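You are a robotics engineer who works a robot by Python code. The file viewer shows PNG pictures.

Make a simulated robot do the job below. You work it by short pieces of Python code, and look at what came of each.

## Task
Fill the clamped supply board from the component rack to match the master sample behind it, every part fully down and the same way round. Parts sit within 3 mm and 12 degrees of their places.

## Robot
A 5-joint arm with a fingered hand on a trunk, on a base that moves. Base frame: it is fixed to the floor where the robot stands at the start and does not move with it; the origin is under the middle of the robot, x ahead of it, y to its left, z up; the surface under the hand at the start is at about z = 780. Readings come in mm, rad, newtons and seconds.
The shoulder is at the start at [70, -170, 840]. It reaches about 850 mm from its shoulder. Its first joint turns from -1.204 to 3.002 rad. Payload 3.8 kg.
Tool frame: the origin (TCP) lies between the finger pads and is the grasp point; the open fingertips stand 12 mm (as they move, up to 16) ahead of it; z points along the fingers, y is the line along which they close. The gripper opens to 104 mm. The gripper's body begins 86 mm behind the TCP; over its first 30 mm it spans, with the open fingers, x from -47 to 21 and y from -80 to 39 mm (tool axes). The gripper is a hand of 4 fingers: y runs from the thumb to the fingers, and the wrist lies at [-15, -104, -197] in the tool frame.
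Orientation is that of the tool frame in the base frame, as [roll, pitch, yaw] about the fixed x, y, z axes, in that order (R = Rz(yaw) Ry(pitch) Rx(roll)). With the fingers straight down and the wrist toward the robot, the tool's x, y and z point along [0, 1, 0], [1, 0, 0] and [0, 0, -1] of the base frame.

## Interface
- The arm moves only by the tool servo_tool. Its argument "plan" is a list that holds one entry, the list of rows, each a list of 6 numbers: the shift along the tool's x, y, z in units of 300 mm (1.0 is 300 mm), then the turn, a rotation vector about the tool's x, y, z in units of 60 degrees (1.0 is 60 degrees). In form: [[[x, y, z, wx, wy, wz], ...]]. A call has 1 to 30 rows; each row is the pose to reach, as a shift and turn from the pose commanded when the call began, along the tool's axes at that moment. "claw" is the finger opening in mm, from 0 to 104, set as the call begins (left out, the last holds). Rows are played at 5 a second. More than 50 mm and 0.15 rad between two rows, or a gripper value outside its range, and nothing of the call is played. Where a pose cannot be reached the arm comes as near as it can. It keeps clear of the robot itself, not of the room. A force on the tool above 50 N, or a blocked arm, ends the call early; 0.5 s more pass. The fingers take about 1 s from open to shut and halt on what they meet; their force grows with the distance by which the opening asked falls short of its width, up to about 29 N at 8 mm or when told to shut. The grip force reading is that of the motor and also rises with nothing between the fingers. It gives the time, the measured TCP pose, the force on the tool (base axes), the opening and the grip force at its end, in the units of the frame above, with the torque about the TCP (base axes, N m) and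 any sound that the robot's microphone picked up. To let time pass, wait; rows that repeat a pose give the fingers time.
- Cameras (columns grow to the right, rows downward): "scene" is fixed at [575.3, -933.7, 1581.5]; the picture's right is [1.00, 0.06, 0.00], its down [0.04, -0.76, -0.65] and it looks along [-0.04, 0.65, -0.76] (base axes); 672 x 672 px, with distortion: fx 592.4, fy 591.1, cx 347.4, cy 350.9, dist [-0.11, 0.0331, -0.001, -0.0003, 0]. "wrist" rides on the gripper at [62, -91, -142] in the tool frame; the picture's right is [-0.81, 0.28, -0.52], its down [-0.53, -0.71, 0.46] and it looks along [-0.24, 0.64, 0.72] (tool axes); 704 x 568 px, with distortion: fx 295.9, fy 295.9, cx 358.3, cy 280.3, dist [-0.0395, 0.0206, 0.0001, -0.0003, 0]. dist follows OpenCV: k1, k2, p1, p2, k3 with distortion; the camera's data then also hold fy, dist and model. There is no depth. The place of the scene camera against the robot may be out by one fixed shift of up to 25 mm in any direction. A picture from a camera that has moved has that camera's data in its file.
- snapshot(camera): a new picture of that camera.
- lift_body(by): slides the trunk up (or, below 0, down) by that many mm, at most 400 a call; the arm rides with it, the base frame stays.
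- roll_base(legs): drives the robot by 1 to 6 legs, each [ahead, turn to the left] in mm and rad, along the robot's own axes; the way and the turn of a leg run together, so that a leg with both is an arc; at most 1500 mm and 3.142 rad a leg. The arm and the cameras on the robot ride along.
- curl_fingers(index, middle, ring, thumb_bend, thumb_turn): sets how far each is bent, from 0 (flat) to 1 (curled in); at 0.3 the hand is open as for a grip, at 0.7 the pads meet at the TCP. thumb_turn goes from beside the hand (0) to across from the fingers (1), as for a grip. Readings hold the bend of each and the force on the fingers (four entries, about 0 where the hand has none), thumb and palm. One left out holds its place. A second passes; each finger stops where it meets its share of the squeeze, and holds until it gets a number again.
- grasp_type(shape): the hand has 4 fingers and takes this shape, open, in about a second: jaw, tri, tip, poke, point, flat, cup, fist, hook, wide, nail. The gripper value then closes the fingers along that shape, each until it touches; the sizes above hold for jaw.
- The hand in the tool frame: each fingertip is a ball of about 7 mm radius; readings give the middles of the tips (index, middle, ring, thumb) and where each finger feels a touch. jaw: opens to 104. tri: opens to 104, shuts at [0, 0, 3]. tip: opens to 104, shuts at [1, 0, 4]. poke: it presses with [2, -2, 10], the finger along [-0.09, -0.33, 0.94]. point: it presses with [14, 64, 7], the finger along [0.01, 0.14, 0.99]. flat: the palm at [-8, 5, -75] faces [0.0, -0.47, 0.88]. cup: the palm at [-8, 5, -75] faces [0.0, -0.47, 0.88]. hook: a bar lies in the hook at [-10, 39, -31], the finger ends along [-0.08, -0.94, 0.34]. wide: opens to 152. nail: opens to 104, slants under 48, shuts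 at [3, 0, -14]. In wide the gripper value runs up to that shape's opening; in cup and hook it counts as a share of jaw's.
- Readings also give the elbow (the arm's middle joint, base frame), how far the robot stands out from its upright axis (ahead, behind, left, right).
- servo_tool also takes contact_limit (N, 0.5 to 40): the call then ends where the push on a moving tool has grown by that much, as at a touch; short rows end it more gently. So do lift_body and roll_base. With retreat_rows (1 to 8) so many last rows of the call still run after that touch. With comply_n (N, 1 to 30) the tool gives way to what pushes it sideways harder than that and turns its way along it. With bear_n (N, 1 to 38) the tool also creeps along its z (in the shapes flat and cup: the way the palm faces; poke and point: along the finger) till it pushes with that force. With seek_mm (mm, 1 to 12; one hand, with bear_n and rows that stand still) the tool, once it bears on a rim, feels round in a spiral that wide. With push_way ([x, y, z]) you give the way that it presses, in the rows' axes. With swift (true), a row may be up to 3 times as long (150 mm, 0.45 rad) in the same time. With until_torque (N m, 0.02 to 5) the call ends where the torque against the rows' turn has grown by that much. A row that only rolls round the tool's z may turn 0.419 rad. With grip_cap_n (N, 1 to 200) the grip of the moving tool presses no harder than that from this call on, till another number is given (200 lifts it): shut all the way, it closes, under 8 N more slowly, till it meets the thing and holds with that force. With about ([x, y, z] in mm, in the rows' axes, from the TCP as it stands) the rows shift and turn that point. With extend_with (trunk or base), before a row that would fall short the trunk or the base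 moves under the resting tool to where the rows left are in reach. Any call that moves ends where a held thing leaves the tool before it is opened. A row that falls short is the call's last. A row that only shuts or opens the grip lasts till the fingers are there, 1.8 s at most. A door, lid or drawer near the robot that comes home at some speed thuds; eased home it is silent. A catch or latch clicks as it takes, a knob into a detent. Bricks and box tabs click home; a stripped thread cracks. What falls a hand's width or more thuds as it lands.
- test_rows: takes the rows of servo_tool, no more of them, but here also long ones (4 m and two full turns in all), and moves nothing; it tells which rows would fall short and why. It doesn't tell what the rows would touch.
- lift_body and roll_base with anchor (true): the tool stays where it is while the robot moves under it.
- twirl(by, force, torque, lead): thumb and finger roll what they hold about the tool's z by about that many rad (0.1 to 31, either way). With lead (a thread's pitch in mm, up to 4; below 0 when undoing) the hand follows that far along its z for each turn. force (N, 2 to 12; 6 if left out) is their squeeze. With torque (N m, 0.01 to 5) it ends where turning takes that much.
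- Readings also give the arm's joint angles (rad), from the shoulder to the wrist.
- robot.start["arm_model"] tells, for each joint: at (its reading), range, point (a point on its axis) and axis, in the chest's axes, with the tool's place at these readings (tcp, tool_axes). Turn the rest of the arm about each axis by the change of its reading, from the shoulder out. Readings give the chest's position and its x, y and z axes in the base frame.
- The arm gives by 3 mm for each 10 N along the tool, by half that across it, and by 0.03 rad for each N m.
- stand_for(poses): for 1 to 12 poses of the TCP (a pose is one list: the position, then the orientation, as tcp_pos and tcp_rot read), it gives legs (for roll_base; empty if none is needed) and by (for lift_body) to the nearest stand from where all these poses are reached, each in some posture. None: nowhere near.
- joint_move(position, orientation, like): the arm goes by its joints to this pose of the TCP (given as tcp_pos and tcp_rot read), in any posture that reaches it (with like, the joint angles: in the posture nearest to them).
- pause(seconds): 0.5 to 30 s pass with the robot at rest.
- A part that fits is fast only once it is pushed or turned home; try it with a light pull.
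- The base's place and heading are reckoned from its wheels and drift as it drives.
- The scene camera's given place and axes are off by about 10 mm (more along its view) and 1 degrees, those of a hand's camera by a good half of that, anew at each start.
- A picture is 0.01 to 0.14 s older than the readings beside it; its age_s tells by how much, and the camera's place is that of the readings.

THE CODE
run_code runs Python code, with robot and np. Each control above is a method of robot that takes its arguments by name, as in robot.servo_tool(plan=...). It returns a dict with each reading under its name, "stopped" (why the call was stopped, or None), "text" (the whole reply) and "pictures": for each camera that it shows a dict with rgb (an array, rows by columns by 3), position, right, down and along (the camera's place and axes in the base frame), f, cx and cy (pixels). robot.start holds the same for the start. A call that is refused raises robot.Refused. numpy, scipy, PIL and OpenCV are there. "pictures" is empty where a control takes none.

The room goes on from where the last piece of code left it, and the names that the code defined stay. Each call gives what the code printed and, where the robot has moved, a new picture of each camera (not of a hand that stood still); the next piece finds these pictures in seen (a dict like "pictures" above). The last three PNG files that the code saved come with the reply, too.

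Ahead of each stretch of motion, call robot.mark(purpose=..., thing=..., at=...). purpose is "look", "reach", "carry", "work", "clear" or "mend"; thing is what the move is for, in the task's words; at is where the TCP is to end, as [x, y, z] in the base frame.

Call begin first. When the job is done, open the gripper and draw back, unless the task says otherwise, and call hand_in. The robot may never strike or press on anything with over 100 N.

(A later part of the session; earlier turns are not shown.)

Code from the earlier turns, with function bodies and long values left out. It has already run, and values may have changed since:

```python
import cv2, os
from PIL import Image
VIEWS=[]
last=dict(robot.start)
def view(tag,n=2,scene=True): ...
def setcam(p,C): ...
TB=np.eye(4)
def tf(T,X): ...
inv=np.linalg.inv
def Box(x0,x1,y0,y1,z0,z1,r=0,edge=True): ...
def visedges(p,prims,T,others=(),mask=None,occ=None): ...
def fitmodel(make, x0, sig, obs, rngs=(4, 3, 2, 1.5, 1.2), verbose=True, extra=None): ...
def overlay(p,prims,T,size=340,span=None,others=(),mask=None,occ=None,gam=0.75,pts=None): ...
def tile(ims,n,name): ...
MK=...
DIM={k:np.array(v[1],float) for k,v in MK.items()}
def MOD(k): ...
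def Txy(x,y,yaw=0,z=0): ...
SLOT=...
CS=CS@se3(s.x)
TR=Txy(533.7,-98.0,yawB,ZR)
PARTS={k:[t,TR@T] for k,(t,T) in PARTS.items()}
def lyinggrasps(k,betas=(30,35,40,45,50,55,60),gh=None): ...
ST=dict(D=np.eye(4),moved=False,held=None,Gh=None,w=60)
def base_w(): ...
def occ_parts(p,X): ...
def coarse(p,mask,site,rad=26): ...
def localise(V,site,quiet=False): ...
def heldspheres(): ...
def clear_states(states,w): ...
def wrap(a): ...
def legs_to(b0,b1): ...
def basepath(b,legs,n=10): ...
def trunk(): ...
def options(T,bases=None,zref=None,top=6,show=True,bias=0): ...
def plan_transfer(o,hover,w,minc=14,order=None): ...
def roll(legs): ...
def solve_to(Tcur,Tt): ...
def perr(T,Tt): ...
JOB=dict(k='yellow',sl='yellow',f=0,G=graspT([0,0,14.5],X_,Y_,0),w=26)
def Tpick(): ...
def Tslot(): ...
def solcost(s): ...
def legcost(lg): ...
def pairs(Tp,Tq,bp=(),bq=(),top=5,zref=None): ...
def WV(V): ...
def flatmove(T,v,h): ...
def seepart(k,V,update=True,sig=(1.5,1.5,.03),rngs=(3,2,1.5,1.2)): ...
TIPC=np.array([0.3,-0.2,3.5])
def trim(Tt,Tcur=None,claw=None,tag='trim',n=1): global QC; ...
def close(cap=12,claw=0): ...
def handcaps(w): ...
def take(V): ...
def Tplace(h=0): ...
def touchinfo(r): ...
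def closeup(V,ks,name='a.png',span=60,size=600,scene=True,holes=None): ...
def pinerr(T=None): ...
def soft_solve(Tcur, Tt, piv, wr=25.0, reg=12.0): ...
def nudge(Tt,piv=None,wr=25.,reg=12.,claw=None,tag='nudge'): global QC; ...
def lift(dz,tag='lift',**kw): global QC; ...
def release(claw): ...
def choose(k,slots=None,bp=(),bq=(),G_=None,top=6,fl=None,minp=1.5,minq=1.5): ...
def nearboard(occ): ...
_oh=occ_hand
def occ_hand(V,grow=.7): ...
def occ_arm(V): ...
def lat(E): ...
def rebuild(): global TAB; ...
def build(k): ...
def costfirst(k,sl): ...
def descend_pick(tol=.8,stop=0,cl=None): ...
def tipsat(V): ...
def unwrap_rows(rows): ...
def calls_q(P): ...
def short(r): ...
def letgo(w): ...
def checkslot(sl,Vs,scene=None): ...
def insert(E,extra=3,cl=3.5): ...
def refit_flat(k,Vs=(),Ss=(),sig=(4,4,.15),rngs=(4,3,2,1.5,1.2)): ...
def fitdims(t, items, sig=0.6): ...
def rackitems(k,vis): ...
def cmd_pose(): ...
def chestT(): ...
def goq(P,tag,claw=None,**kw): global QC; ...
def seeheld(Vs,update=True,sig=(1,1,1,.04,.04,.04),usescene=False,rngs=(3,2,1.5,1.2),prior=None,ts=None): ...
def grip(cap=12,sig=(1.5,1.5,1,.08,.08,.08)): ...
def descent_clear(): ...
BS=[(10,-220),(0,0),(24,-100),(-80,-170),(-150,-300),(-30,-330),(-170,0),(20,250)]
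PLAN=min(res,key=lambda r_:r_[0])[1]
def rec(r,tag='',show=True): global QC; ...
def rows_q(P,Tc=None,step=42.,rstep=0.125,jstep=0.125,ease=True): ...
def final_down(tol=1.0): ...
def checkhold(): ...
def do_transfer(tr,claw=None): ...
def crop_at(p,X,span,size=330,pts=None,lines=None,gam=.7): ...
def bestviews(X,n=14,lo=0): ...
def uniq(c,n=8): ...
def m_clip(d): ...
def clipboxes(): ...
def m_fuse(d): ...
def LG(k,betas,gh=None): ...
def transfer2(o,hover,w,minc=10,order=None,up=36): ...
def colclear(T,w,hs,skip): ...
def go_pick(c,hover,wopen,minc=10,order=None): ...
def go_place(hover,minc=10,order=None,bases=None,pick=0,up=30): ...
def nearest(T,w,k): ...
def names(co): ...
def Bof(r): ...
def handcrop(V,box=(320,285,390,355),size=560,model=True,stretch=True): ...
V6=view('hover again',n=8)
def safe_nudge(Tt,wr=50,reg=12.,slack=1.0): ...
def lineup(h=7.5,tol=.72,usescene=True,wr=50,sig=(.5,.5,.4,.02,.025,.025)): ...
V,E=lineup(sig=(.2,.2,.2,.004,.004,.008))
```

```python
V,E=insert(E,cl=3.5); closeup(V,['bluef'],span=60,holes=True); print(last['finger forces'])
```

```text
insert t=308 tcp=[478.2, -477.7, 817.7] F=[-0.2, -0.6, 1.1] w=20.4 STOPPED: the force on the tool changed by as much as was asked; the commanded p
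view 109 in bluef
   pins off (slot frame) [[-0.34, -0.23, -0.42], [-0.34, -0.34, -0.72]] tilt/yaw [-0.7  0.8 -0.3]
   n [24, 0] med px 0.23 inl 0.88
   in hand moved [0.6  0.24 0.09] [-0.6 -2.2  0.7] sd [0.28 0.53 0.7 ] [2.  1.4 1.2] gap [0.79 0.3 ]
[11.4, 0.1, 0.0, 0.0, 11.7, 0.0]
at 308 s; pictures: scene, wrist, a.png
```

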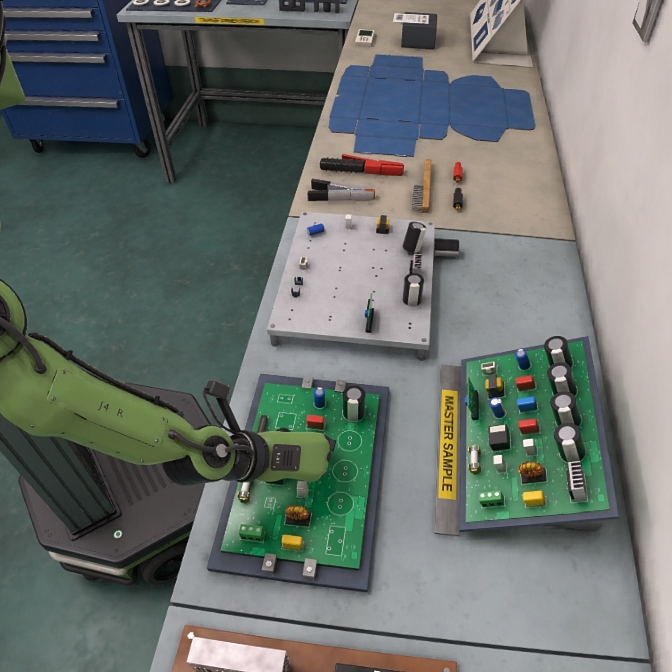

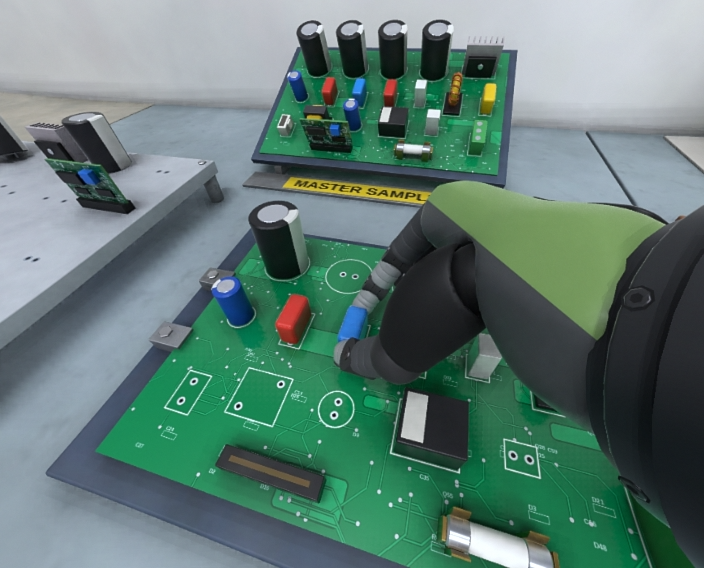

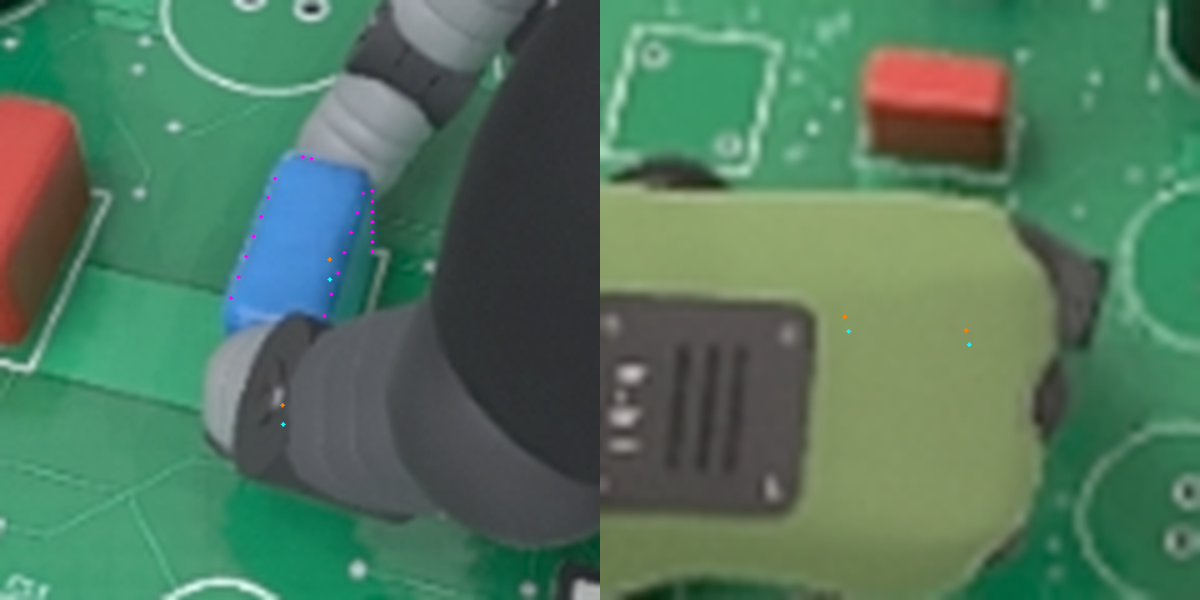

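```python
V=letgo(33)
print(base_w(),trunk())
for k,sl,G_ in [('blue1',['blueB'],LG('blue1',(30,35,40,45,50))),('xfmr',['xfmr'],None),('whiteS',['whiteB'],None),('conn',['conn'],None),('card',['card'],None),('heat',['heat'],None)]:
    print('==',k); choose(k,sl,G_=G_,top=3,minp=0,minq=0)
print(PLAN)
```

```text
open t=310 tcp=[478.4, -477.7, 817.2] F=[0.0, 0.4, 0.1] w=32.6 EX {'mean force': [0.01, -0.14, 0.5]}
view 110 released bluef
bluef vs master place: mm [-0.4 -0.3  0.3] deg [ 1.6 -0.5 -0.7] sd [0.9 0.3 1.2]
[ -63.15 -233.67    0.66] 1365.3
== blue1
0 c17.3 ('L', -1, 35) blueB f0 clr rack 6.4 / bluef 3.1 | [ -63. -234.] h72 [-0.52  0.61  1.59  0.03 -0.58] z1377 -> [ -63. -234.] h39 [-0.76  0.95  1.18  0.46  1.76] z1371
1 c17.6 ('L', -1, 30) blueB f0 clr rack 5.4 / bluef 3.3 | [ -63. -234.] h69 [-0.49  0.57  1.63  0.04 -0.69] z1359 -> [ -63. -234.] h36 [-0.8   1.02  1.35  0.28  1.74] z1359
2 c18.8 ('L', -1, 40) blueB f0 clr rack 7.3 / redA 2.0 | [ -63. -234.] h72 [-0.6   0.77  1.78 -0.13 -0.36] z1335 -> [ -63. -234.] h36 [-0.76  1.01  1.23  0.52  1.83] z1343
== xfmr
0 c10.9 (0, 1, 15) xfmr f0 clr table 20.0 / pcb 20.0 | [ -63. -234.] h90 [-0.84  1.25  1.28  0.04  1.13] z1356 -> [ -63. -234.] h45 [-1.02  1.21  1.49  0.34  0.46] z1355
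1 c12.0 (0, 1, 30) xfmr f0 clr table 20.0 / pcb 20.0 | [ -63. -234.] h78 [-0.79  1.5   1.7  -0.44  1.04] z1268 -> [ -63. -234.] h27 [-0.88  1.4   1.88  0.02  0.3 ] z1269
2 c12.4 (0, 1, 0) xfmr f0 clr table 20.0 / pcb 20.0 | [ -63. -234.] h90 [-0.92  1.37  1.12  0.41  1.42] z1322 -> [ -63. -234.] h36 [-1.09  1.64  1.55  0.51  0.87] z1286
== whiteS
0 c14.7 (0, 1, 15) whiteB f0 clr table 20.0 / relay 2.4 | [ -63. -234.] h87 [-0.84  1.24  1.58 -0.23  1.08] z1355 -> [ -63. -234.] h66 [-0.9   0.76  0.37  1.23  0.32] z1375
1 c14.9 (1, -1, -20) whiteB f0 clr table 20.0 / toroid 3.0 | [ -63. -234.] h75 [-0.27  0.71  1.65 -1.04  1.8 ] z1366 -> [ -63. -234.] h30 [-0.8   1.08  1.34  0.12  1.74] z1360
2 c15.4 (1, -1, 0) whiteB f0 clr table 20.0 / bclips 5.3 | [ -63. -234.] h75 [-0.05  0.64  1.62 -1.46  1.44] z1348 -> [ -63. -234.] h27 [-0.9   1.29  1.71 -0.46  1.71] z1324
== conn
0 c11.8 (0, 1, 15) conn f0 clr rclips 7.7 / blue2 10.4 | [ -63. -234.] h66 [-0.86  1.3   2.06 -0.47  0.84] z1295 -> [ -63. -234.] h42 [-0.64  0.9   2.1  -1.35  1.3 ] z1292
1 c12.5 (0, 1, -20) conn f0 clr rclips 7.5 / blue2 7.4 | [ -63. -234.] h63 [-0.95  1.69  1.73  0.36  1.54] z1253 -> [ -63. -234.] h30 [-0.82  1.28  2.06 -0.6   1.94] z1254
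2 c13.5 (0, 1, 0) conn f0 clr rclips 7.9 / blue2 8.3 | [ -63. -234.] h75 [-0.96  1.22  1.73 -0.04  1.04] z1356 -> [ -63. -234.] h36 [-0.54  0.71  1.84 -0.89  1.19] z1361
== card
0 c12.0 (0, 1, 15) card f0 clr table 20.0 / pcb 20.0 | [ -63. -234.] h54 [-0.17  0.75  1.74 -1.44  1.1 ] z1342 -> [ -63. -234.] h27 [-0.52  0.8   2.14 -1.31  0.97] z1302
1 c12.1 (0, 1, -20) card f0 clr table 20.0 / pcb 20.0 | [ -63. -234.] h48 [-0.91  1.71  1.96 -0.73  2.6 ] z1258 -> [ -63. -234.] h18 [-0.85  1.5   2.1  -0.49  2.  ] z1249
2 c12.6 (0, 1, 30) card f0 clr table 20.0 / pcb 20.0 | [ -63. -234.] h66 [-0.3   0.83  1.62 -1.56  1.2 ] z1364 -> [ -63. -234.] h42 [-0.84  1.1   2.23 -1.58  1.4 ] z1277
== heat
0 c14.7 (0, -1, -20) heat f0 clr bigC 4.1 / pcb 20.0 | [ -63. -234.] h72 [ 0.37  0.68  0.78 -1.62  2.59] z1376 -> [ -63. -234.] h24 [ 0.    0.72  1.28 -1.32  2.15] z1352
1 c15.5 (0, -1, 0) heat f0 clr bigC 4.7 / pcb 20.0 | [ -63. -234.] h72 [ 0.77  0.74  0.24 -1.58  2.21] z1343 -> [ -63. -234.] h24 [ 0.3   0.67  0.95 -1.47  1.77] z1360
[('card', 'card'), ('whiteL', 'whiteC'), ('fuse', 'fuse'), ('relay', 'relay'), ('redB', 'red1'), ('bluef', 'bluef'), ('xfmr', 'xfmr'), ('bigT', 'cap3'), ('blue1', 'blueB'), ('bigC', 'cap2'), ('whiteS', 'whiteB'), ('heat', 'heat'), ('conn', 'conn'), ('bigA', 'cap4')]
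at 310 s; pictures: scene, wrist
```

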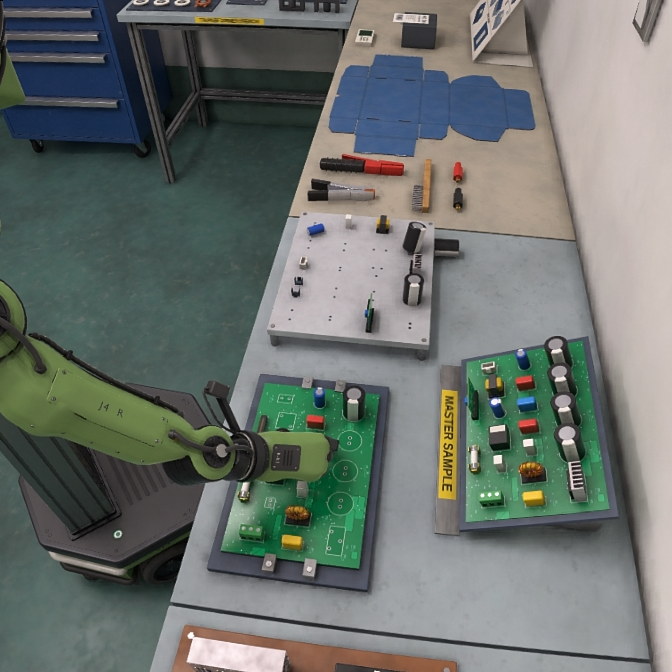

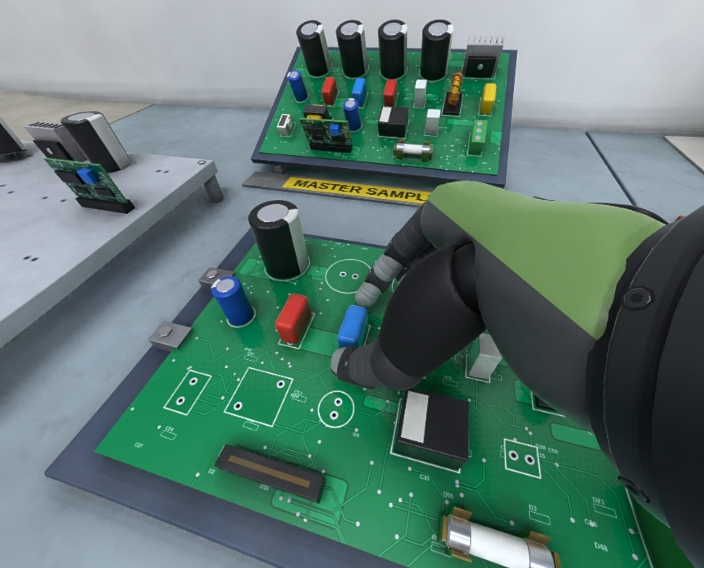

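```python
import copy,contextlib
@contextlib.contextmanager
def assume(d):
    keep={k:PARTS[k][1] for k in d}
    for k,sl in d.items(): PARTS[k][1]=TB@SLOT[sl][1]
    try: yield
    finally:
        for k in d: PARTS[k][1]=keep[k]
GT=[(('L',)+n,G,36) for n,G in lyinggrasps('bigT',(57,60,63,66,70),40)]
BP=[(20,-160),(20,-110),(50,-160),(50,-110),(30,-230),(50,-60)]
print(BS)
print('now'); choose('bigT',['cap3','cap2','cap4'],bp=BP,G_=GT,top=4,minp=-5,minq=-5)
with assume({'xfmr':'xfmr','blue1':'blueB','whiteS':'whiteB','conn':'conn'}):
    print('after small'); choose('bigT',['cap3','cap2','cap4'],bp=BP,G_=GT,top=4,minp=-5,minq=-5)
    print('card'); choose('card',['card'],top=3,minp=-5,minq=-5)
with assume({'xfmr':'xfmr','blue1':'blueB','whiteS':'whiteB','conn':'conn','card':'card'}):
    print('after small+card'); choose('bigT',['cap3','cap2','cap4'],bp=BP,G_=GT,top=4,minp=-5,minq=-5)
with assume({'xfmr':'xfmr'}):
    print('blue1 after xfmr'); choose('blue1',['blueB'],G_=LG('blue1',(30,35,40)),top=2,minp=-5,minq=-5)
    print('conn after xfmr'); choose('conn',['conn'],top=2,minp=-5,minq=-5)
with assume({'blue1':'blueB'}):
    print('xfmr after blue1'); choose('xfmr',['xfmr'],top=2,minp=-5,minq=-5)
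```

```text
[(10, -220), (0, 0), (24, -100), (-80, -170), (-150, -300), (-30, -330), (-170, 0), (20, 250)]
now
0 c20.5 ('L', 1, 66) cap4 f0 clr table 20.0 / toroid 11.2 | [  50. -110.] h72 [-0.91  1.7   0.81  1.26  1.73] z1102 -> [  50. -110.] h-6 [-0.44  1.47  1.78  0.3  -0.05] z1097
1 c20.6 ('L', 1, 66) cap3 f0 clr table 20.0 / pcb 20.0 | [  50. -110.] h78 [-0.94  1.57  0.71  1.31  1.67] z1131 -> [  50. -110.] h-3 [-0.48  1.35  1.89  0.15 -0.16] z1132
2 c21.1 ('L', 1, 63) cap4 f0 clr table 20.0 / toroid 13.2 | [  50. -110.] h75 [-0.91  1.65  0.7   1.38  1.75] z1094 -> [  50. -110.] h-6 [-0.45  1.53  1.78  0.3   0.03] z1095
3 c21.4 ('L', 1, 63) cap3 f0 clr table 20.0 / pcb 20.0 | [ 50. -60.] h69 [-0.92  1.7   0.74  1.41  1.72] z1082 -> [ 50. -60.] h-6 [-0.45  1.54  1.8   0.29  0.04] z1089
after small
0 c20.5 ('L', 1, 66) cap4 f0 clr table 20.0 / toroid 11.2 | [  50. -110.] h72 [-0.91  1.7   0.81  1.26  1.73] z1102 -> [  50. -110.] h-6 [-0.44  1.47  1.78  0.3  -0.05] z1097
1 c20.6 ('L', 1, 66) cap3 f0 clr table 20.0 / pcb 20.0 | [  50. -110.] h78 [-0.94  1.57  0.71  1.31  1.67] z1131 -> [  50. -110.] h-3 [-0.48  1.35  1.89  0.15 -0.16] z1132
2 c21.1 ('L', 1, 63) cap4 f0 clr table 20.0 / toroid 13.2 | [  50. -110.] h75 [-0.91  1.65  0.7   1.38  1.75] z1094 -> [  50. -110.] h-6 [-0.45  1.53  1.78  0.3   0.03] z1095
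3 c21.4 ('L', 1, 63) cap3 f0 clr table 20.0 / pcb 20.0 | [ 50. -60.] h69 [-0.92  1.7   0.74  1.41  1.72] z1082 -> [ 50. -60.] h-6 [-0.45  1.54  1.8   0.29  0.04] z1089
card
0 c12.0 (0, 1, 15) card f0 clr table 20.0 / xfmr 15.3 | [ -63. -234.] h54 [-0.17  0.75  1.74 -1.44  1.1 ] z1342 -> [ -63. -234.] h27 [-0.52  0.8   2.14 -1.31  0.97] z1302
1 c12.1 (0, 1, -20) card f0 clr table 20.0 / blue1 15.1 | [ -63. -234.] h48 [-0.91  1.71  1.96 -0.73  2.6 ] z1258 -> [ -63. -234.] h18 [-0.85  1.5   2.1  -0.49  2.  ] z1249
2 c12.6 (0, 1, 30) card f0 clr table 20.0 / xfmr 13.8 | [ -63. -234.] h66 [-0.3   0.83  1.62 -1.56  1.2 ] z1364 -> [ -63. -234.] h42 [-0.84  1.1   2.23 -1.58  1.4 ] z1277
after small+card
0 c20.5 ('L', 1, 66) cap4 f0 clr table 20.0 / toroid 11.2 | [  50. -110.] h72 [-0.91  1.7   0.81  1.26  1.73] z1102 -> [  50. -110.] h-6 [-0.44  1.47  1.78  0.3  -0.05] z1097
1 c20.6 ('L', 1, 66) cap3 f0 clr table 20.0 / pcb 20.0 | [  50. -110.] h78 [-0.94  1.57  0.71  1.31  1.67] z1131 -> [  50. -110.] h-3 [-0.48  1.35  1.89  0.15 -0.16] z1132
2 c21.1 ('L', 1, 63) cap4 f0 clr table 20.0 / toroid 13.2 | [  50. -110.] h75 [-0.91  1.65  0.7   1.38  1.75] z1094 -> [  50. -110.] h-6 [-0.45  1.53  1.78  0.3   0.03] z1095
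3 c21.4 ('L', 1, 63) cap3 f0 clr table 20.0 / pcb 20.0 | [ 50. -60.] h69 [-0.92  1.7   0.74  1.41  1.72] z1082 -> [ 50. -60.] h-6 [-0.45  1.54  1.8   0.29  0.04] z1089
blue1 after xfmr
0 c17.3 ('L', -1, 35) blueB f0 clr rack 6.4 / bluef 3.1 | [ -63. -234.] h72 [-0.52  0.61  1.59  0.03 -0.58] z1377 -> [ -63. -234.] h39 [-0.76  0.95  1.18  0.46  1.76] z1371
1 c17.6 ('L', -1, 30) blueB f0 clr rack 5.4 / bluef 3.3 | [ -63. -234.] h69 [-0.49  0.57  1.63  0.04 -0.69] z1359 -> [ -63. -234.] h36 [-0.8   1.02  1.35  0.28  1.74] z1359
conn after xfmr
0 c11.8 (0, 1, 15) conn f0 clr rclips 7.7 / blue2 10.4 | [ -63. -234.] h66 [-0.86  1.3   2.06 -0.47  0.84] z1295 -> [ -63. -234.] h42 [-0.64  0.9   2.1  -1.35  1.3 ] z1292
1 c13.5 (0, 1, 0) conn f0 clr rclips 7.9 / blue2 8.3 | [ -63. -234.] h75 [-0.96  1.22  1.73 -0.04  1.04] z1356 -> [ -63. -234.] h36 [-0.54  0.71  1.84 -0.89  1.19] z1361
xfmr after blue1
0 c22.4 (1, 1, 30) xfmr f0 clr rack 18.0 / redB 0.9 | [ -63. -234.] h87 [ 0.15  0.77  1.05 -1.58  1.12] z1343 -> [ -63. -234.] h54 [-0.9   1.03  1.98 -1.42  1.55] z1315
1 c22.8 (1, 1, 15) xfmr f0 clr rack 19.7 / redB 0.8 | [ -63. -234.] h78 [ 0.16  0.7   1.26 -1.5   1.19] z1338 -> [ -63. -234.] h36 [-0.57  0.86  2.   -1.22  1.15] z1314
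at 310 s; pictures: none, as the robot has not moved
```

```python
ch=choose('xfmr',['xfmr'],top=1)
V=go_pick(ch[0],36,40); checkslot('bluef',[],[V]); seepart('xfmr',V,False); closeup(V,['xfmr'],span=70)
```

```text
0 c10.9 (0, 1, 15) xfmr f0 clr table 20.0 / pcb 20.0 | [ -63. -234.] h90 [-0.84  1.25  1.28  0.04  1.13] z1356 -> [ -63. -234.] h45 [-1.02  1.21  1.49  0.34  0.46] z1355
transfer: trunk +46 to 1411, hover 55, order ab, clear (18.6, 'bigC', 37) rows 10 max tcp z 905
lift t=311 tcp=[477.6, -477.1, 863.7] F=[-0.2, 0.8, -0.6] w=32.6
arm t=313 tcp=[531.2, -576.0, 904.8] F=[-0.4, -0.9, -0.1] w=38.3
roll t=316 tcp=[576.2, 14.1, 906.4] F=[-0.2, 0.1, 0.0] w=38.3
view 111 hover xfmr
loc: rack 7 board 0 med 0.06 px; shift [-5.9 15.1  0. ] rot [ 0.01 -0.    1.23] tcp [576.6  29.1 906.1]
err mm [ 1.34 -0.93 56.36] deg [ 0.02 -0.02 -0.28]
bluef vs master place: mm [-0.3 -0.3  0.1] deg [-0.7  1.6 -0.1] sd [0.3 0.9 1.5]
xfmr seen off by [0.03 0.19] -0.4 deg sd [0.06 0.07]
at 316 s; pictures: scene, wrist, a.png
```

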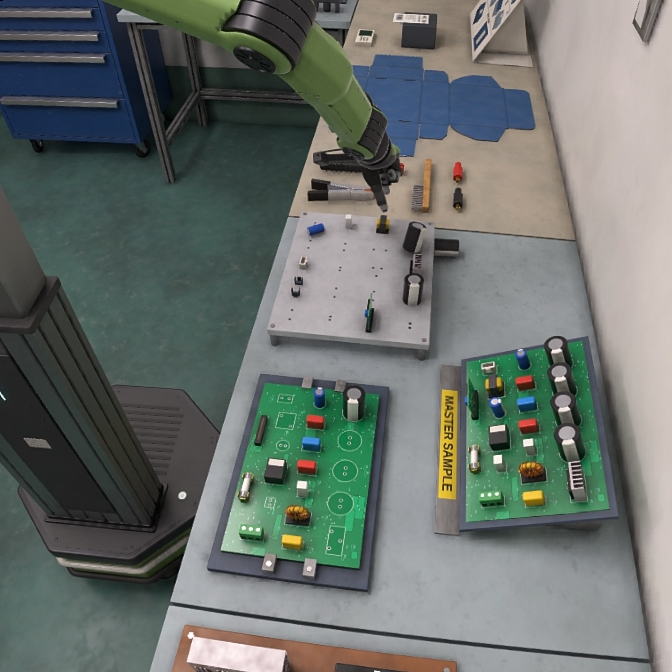

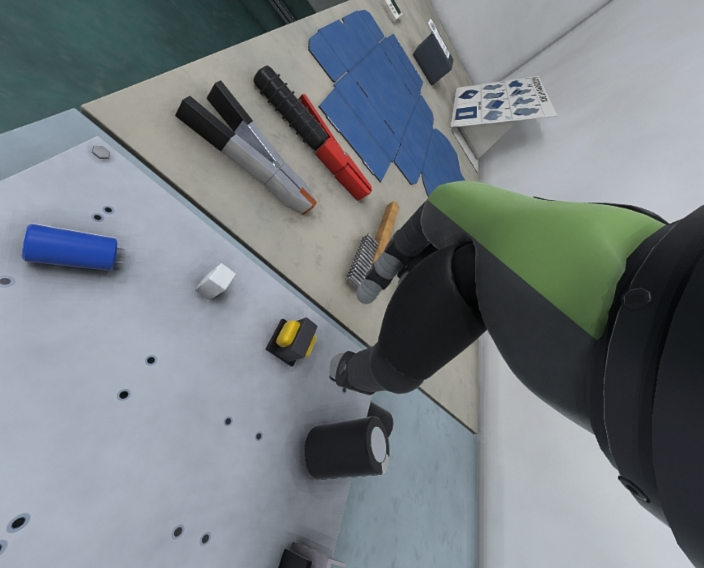

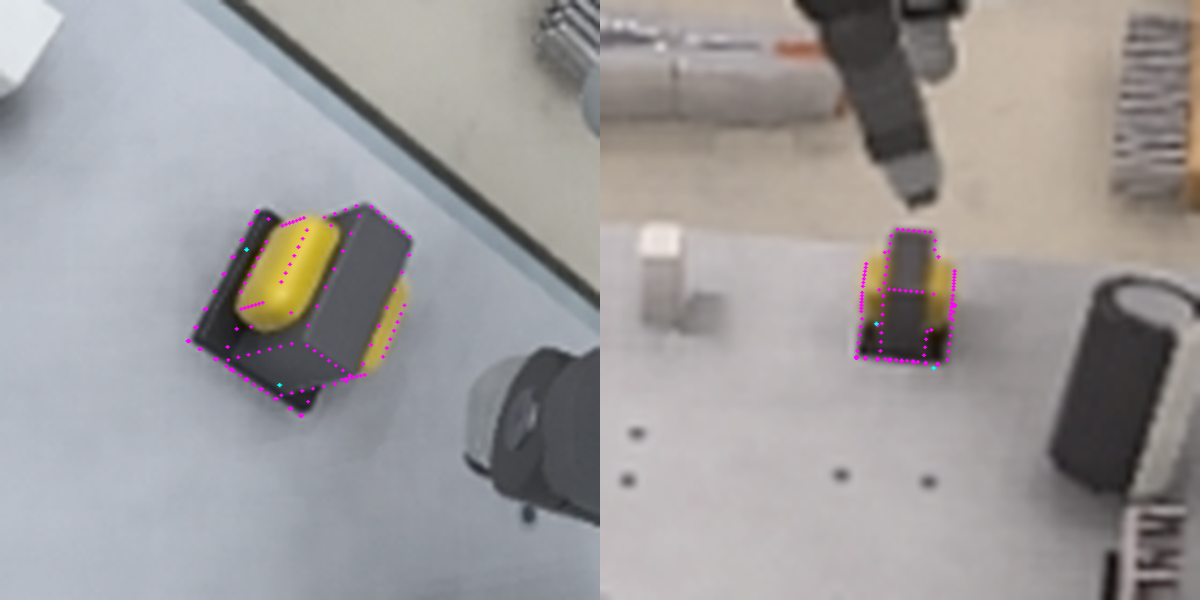

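```python
V=descend_pick(tol=2,stop=0,cl=None)
e=V['T'][:3,3]-Tpick()[:3,3]
if np.abs(e).max()<2.5 and not last['stopped']: V=grip(14)
closeup(V,['xfmr'],span=60)
```

```text
down t=318 tcp=[577.5, 15.3, 849.4] F=[0.9, -0.3, -0.5] w=38.3
view 112 at xfmr
loc: rack 6 board 0 med 0.04 px; shift [-1.  -0.3  0.3] rot [ 0.01  0.05 -0.08] tcp [576.5  29.5 850.1]
err mm [ 1.17 -0.59  0.35] deg [-0.05  0.02 -0.33]
   tips in part frame [[2.0, 27.0, 19.5], [1.0, -28.3, 21.0]] above rack [19.5 21. ] ff [0.0, 0.1, 0.1, 0.0, 0.0, 0.0]
close t=319 tcp=[577.8, 15.4, 849.0] F=[-0.8, 0.4, -0.2] w=25.6 EX {'mean force': [-0.13, 0.29, -0.25]}
   tips [-0.4, 17.9, 2.6] [-0.1, -19.6, 2.8] ff [9.9, 0.0, 0.1, 0.1, 9.1, 0.0] bend [0.62, 0.94, 0.96, 0.6, 1.0]
view 113 grip xfmr
   n [100, 59] med px 0.21 inl 0.90
   in hand moved [ 0.02 -1.8  -0.49] [-3.2 -0.3  0.7] sd [0.16 0.31 0.37] [1.  0.6 0.5] gap [ 0.7  -0.27]
   tips in part frame [[2.0, 19.3, 19.5], [1.5, -18.2, 21.3]] above rack [21.1 20.8] ff [9.9, 0.0, 0.1, 0.1, 9.1, 0.0]
at 319 s; pictures: scene, wrist, a.png
```

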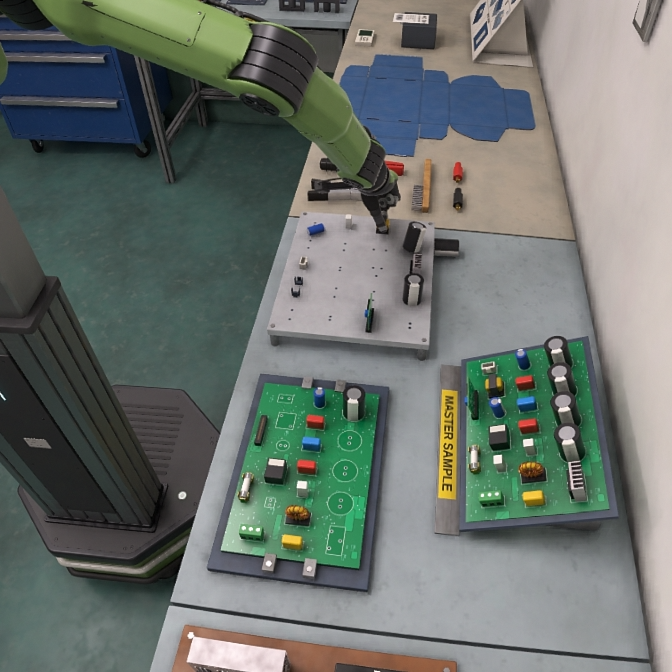

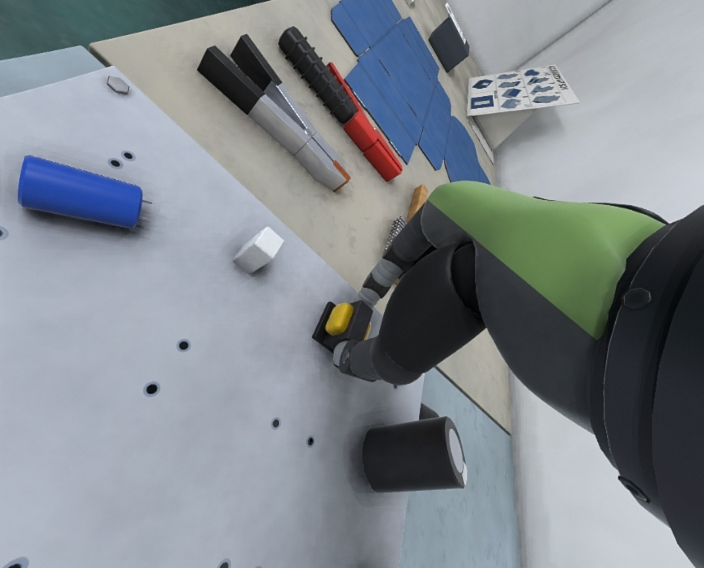

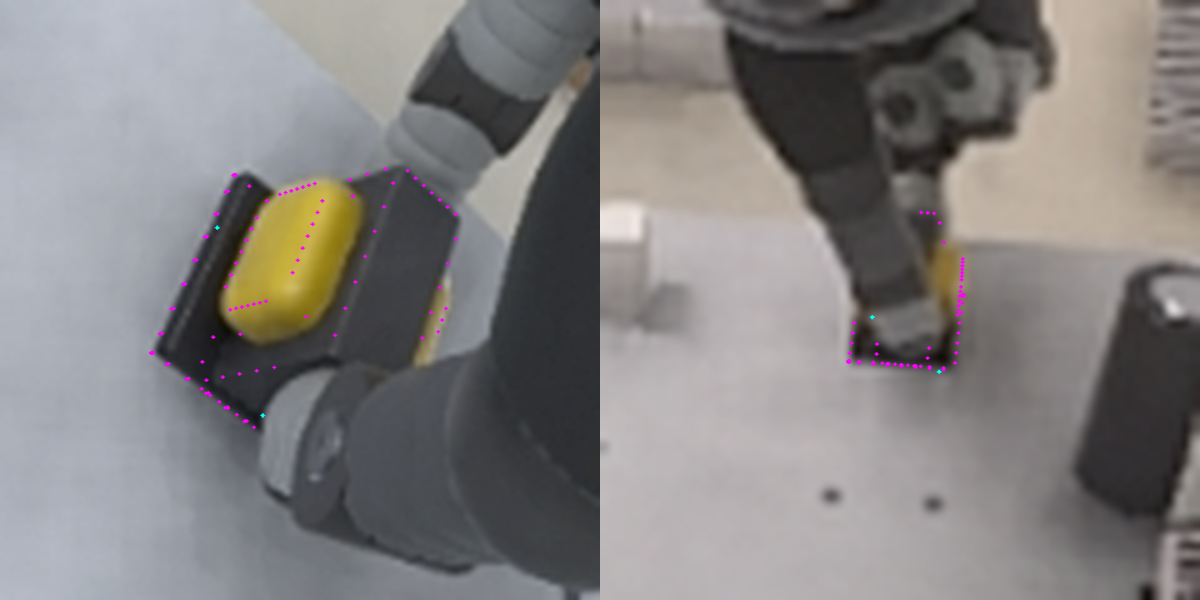

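```python
def m_xf(d):
    px,py,z0,z1,cx,cy,cz,kx,ky,k0,k1,kr=d
    return [Box(-px,px,-py,py,z0,z1,.4),Box(-cx,cx,-cy,cy,z1,cz,.3),Box(-kx,kx,-ky,ky,k0,k1,kr)]
Tx0=TR@Txy(35,130,0,0)
vsx=[111,112,86,87,94,95]
obs=[dict(p=WV(VIEWS[i]),occ=_oh(VIEWS[i],2)) for i in vsx]+[dict(p=setcam(VIEWS[i]['s'],CS),occ=occ_arm(VIEWS[i]),rs=.7) for i in(111,110)]
dx0=np.array([12.5,13.7,.1,2.6,6.1,13.9,25.3,12.5,9.5,7.4,21.6,3])
x_,sd,_=fitmodel(lambda x:(m_xf(x[3:]),[Tx0@Txy(x[0],x[1],np.degrees(x[2]),0)]*len(obs)),np.r_[0,0,0,dx0],np.r_[.3,.3,.01,1,1,.3,1,1,1,1,1,1,1,1,.01],obs,(2.5,2,1.5,1.2,1.2)); print(x_,sd)
tile([overlay(WV(VIEWS[i]),m_xf(x_[3:]),Tx0@Txy(x_[0],x_[1],np.degrees(x_[2]),0),500) for i in(111,112,87,95)],2,'a.png')
```

```text
n [139, 116, 128, 112, 134, 140, 113, 114] med px 0.16 inl 0.88
[-0.19  0.04 -0.01 12.61 13.67  0.16  0.33  6.18 13.76 25.57 12.45  9.53  7.68 22.29  3.  ] [0.05 0.07 0.   0.08 0.1  0.09 0.08 0.06 0.07 0.07 0.07 0.11 0.15 0.17 0.01]
at 319 s; pictures: a.png
```

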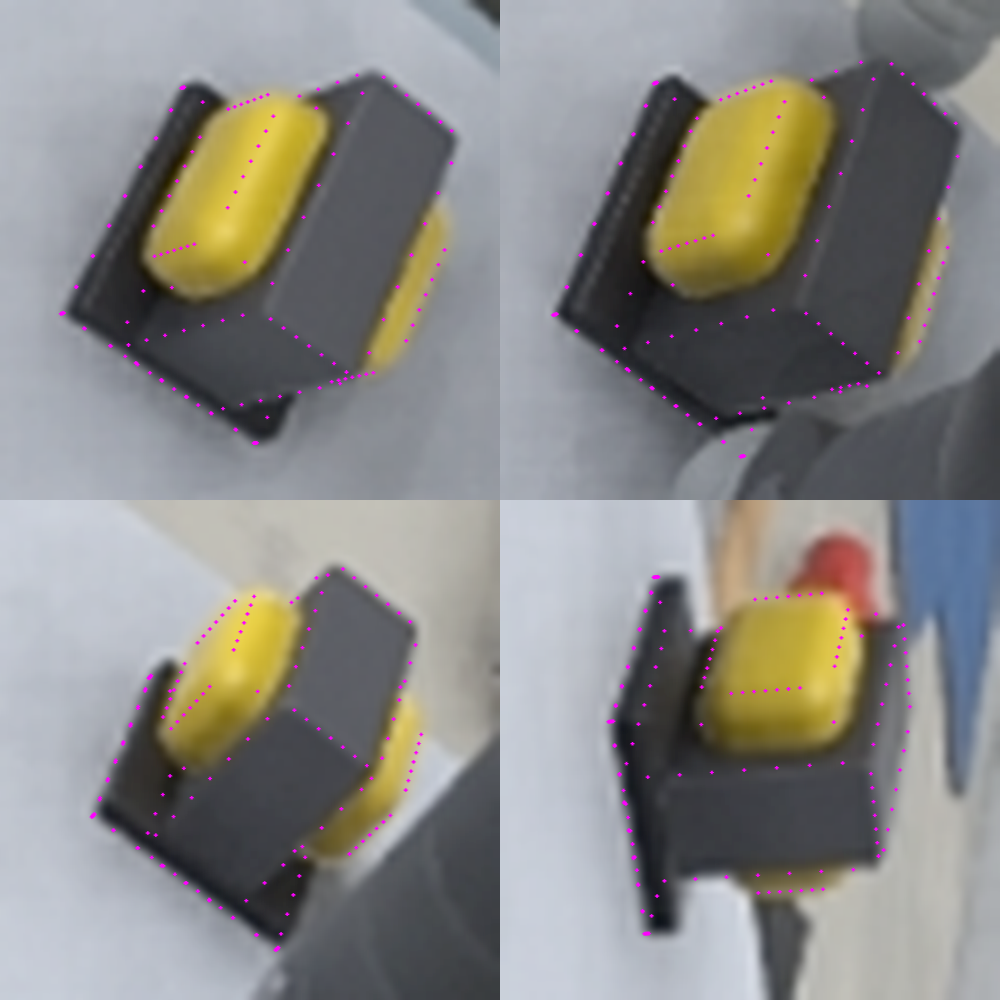

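```python
dx0=np.array([12.5,13.5,.1,2.8,6.15,13.8,25.5,12.5,9.5,7.6,22.2,3])
x_,sd,_=fitmodel(lambda x:(m_xf(x[3:]),[Tx0@Txy(x[0],x[1],np.degrees(x[2]),0)]*len(obs)),np.r_[0,0,0,dx0],np.r_[.3,.3,.01,1,1,.02,.02,1,1,1,1,1,1,1,.01],obs,(1.5,1.2,1.2)); print(x_,sd)
MK['xfmr']=(m_xf,)+tuple(MK['xfmr'][1:]); DIM['xfmr']=x_[3:]
JOB['ts']=2; seeheld([V],True,usescene=True,sig=(1,1,1,.04,.04,.04))
V=go_place(28); seeheld([V],True,usescene=True,sig=(1.5,1.5,1.5,.08,.08,.08)); E=pinerr(); closeup(V,['xfmr'],span=60,holes=True); print(last['fingertips'],last['finger forces']); descent_clear()
```

```text
n [138, 111, 121, 108, 132, 133, 111, 111] med px 0.20 inl 0.83
[-0.11  0.17 -0.   12.71 13.71  0.1   2.8   6.16 13.69 25.51 12.49  9.58  7.59 22.15  3.  ] [0.05 0.07 0.   0.07 0.1  0.02 0.02 0.06 0.07 0.07 0.07 0.11 0.15 0.16 0.01]
   n [100, 46] med px 0.21 inl 0.81
   in hand moved [ 0.33 -0.34 -0.55] [-0.6 -0.4 -0.3] sd [0.15 0.29 0.37] [1.  0.5 0.5] gap [ 1.22 -0.37]
0 c5.6 base [ -60. -234.] h45 q [-1.05  1.26  1.56  0.24  0.51] z1352 dq0.045 dz9 [[0.0, -0.78]]
1 c5.6 base [ -60. -234.] h48 q [-1.05  1.19  1.5   0.27  0.48] z1366 dq0.045 dz9 [[0.0, -0.73]]
transfer: trunk +50 to 1406, hover 54, order ab, clear (11.5, 'whiteS', 15) rows 8 max tcp z 900
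   column {'table': 20.0, 'rack': 20.0}
lift t=320 tcp=[577.6, 14.4, 898.6] F=[0.2, -0.5, -1.2] w=24.4
arm t=322 tcp=[429.3, -25.9, 876.1] F=[-0.2, 0.0, 0.7] w=24.4
roll t=324 tcp=[432.0, -423.1, 876.0] F=[0.4, -0.2, 0.0] w=24.3
lower t=325 tcp=[432.7, -423.5, 849.5] F=[0.5, 0.6, 0.0] w=23.4
view 114 hover slot xfmr
loc: rack 4 board 74 med 0.08 px; shift [ -3.9 -11.7  -0.1] rot [-0.   -0.05 -1.28] tcp [ 439.5 -425.3  850.1]
   n [97, 67] med px 0.21 inl 0.89
   in hand moved [-0.87  0.72  0.65] [ 2.6 -0.5 -1.9] sd [0.1  0.22 0.26] [1.2 0.5 0.6] gap [0.39 0.92]
   pins off (slot frame) [[-0.11, 0.57, 26.54], [0.25, 0.97, 27.61]] tilt/yaw [-3.  -0.5  1.2]
[[-0.5, 17.8, 3.6], [-8.8, -2.1, -59.5], [-25.6, -4.4, -66.0], [-1.5, -20.1, 3.0]] [12.1, 0.0, 0.1, 0.1, 12.1, 0.0]
   descent clearance {}
at 325 s; pictures: scene, wrist, a.png
```

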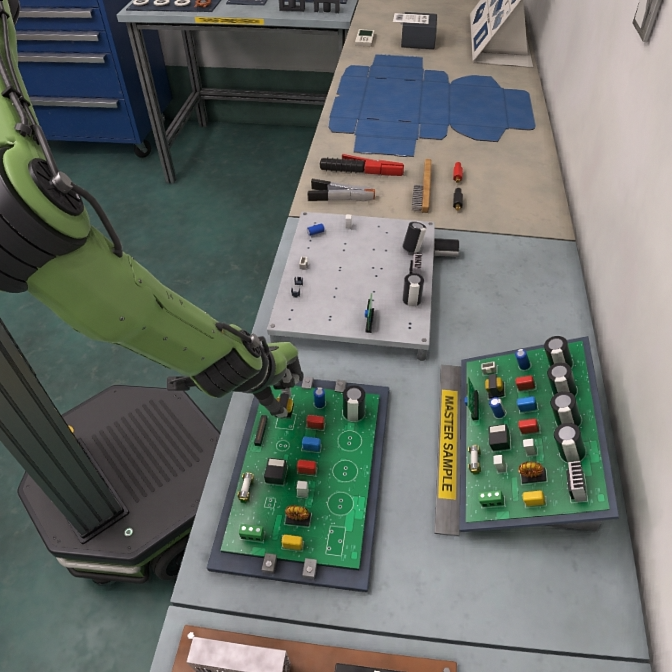

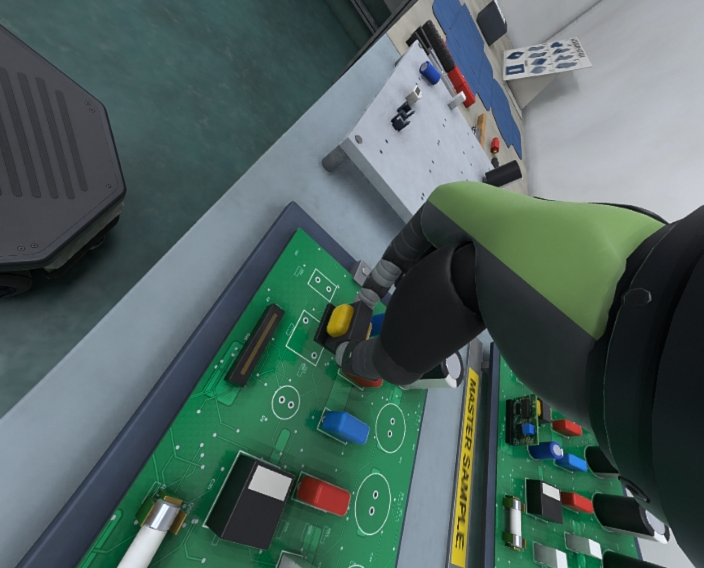

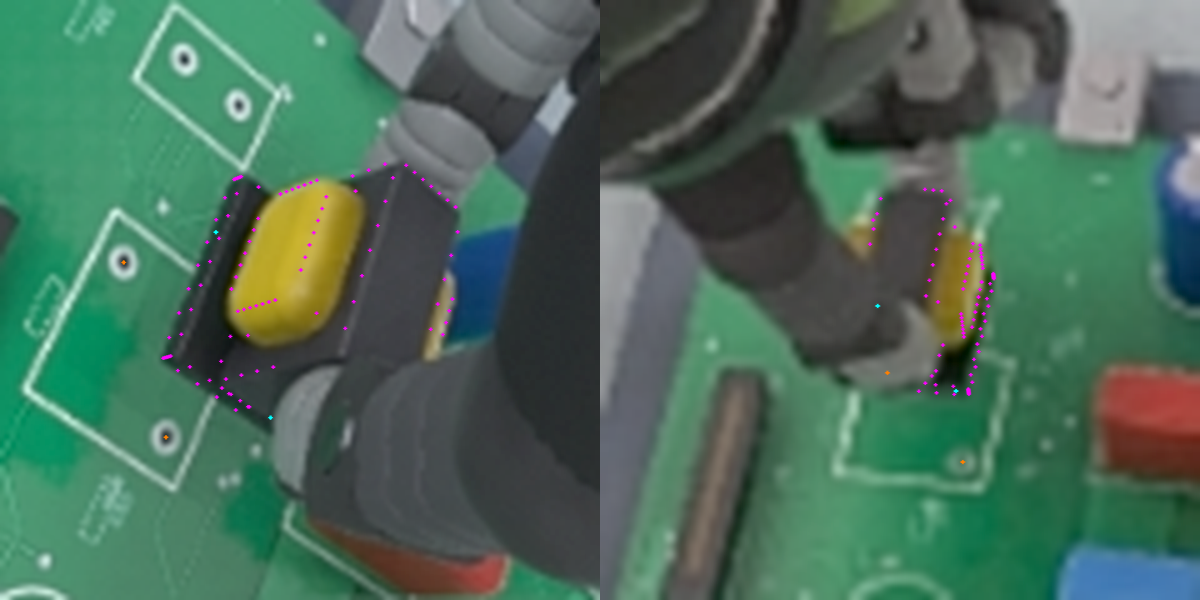

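```python
V,E=lineup()
if lat(E)<.8: V,E=insert(E,cl=3.5)
closeup(V,['xfmr'],span=60,holes=True)
```

```text
descent clearance {}
nudge dq [20.7, -33.5, -38.8, 58.3, 2.9] got [21.0, -35.0, -38.0, 56.0, -4.0] dz -17.8 F [-0.7, 0.8, -0.9] 
down t=327 tcp=[433.3, -425.4, 830.2] F=[0.5, -0.7, -0.8] w=22.4
view 115 over xfmr
loc: rack 4 board 64 med 0.09 px; shift [ 0.4 -1.   0.4] rot [ 0.07 -0.   -0.03] tcp [ 440.  -427.4  830.2]
   n [97, 68] med px 0.18 inl 0.87
   in hand moved [0.36 0.11 0.26] [-0.2  0.   1.2] sd [0.09 0.18 0.21] [0.8 0.5 0.5] gap [0.3  0.68]
   pins off (slot frame) [[0.41, 0.32, 6.68], [0.11, 0.02, 6.79]] tilt/yaw [-0.2 -0.2 -1. ]
insert t=328 tcp=[433.1, -425.9, 822.6] F=[0.0, -0.6, 1.0] w=22.6 STOPPED: the force on the tool changed by as much as was asked; the commanded p
view 116 in xfmr
   pins off (slot frame) [[0.54, 0.66, -0.53], [0.24, 0.36, -0.44]] tilt/yaw [-0.1 -0.1 -1. ]
   n [61, 34] med px 0.21 inl 0.87
   in hand moved [ 0.   -0.15 -0.41] [-0.2 -0.5  0. ] sd [0.11 0.24 0.28] [1.5 0.7 0.7] gap [0.43 0.54]
at 328 s; pictures: scene, wrist, a.png
```

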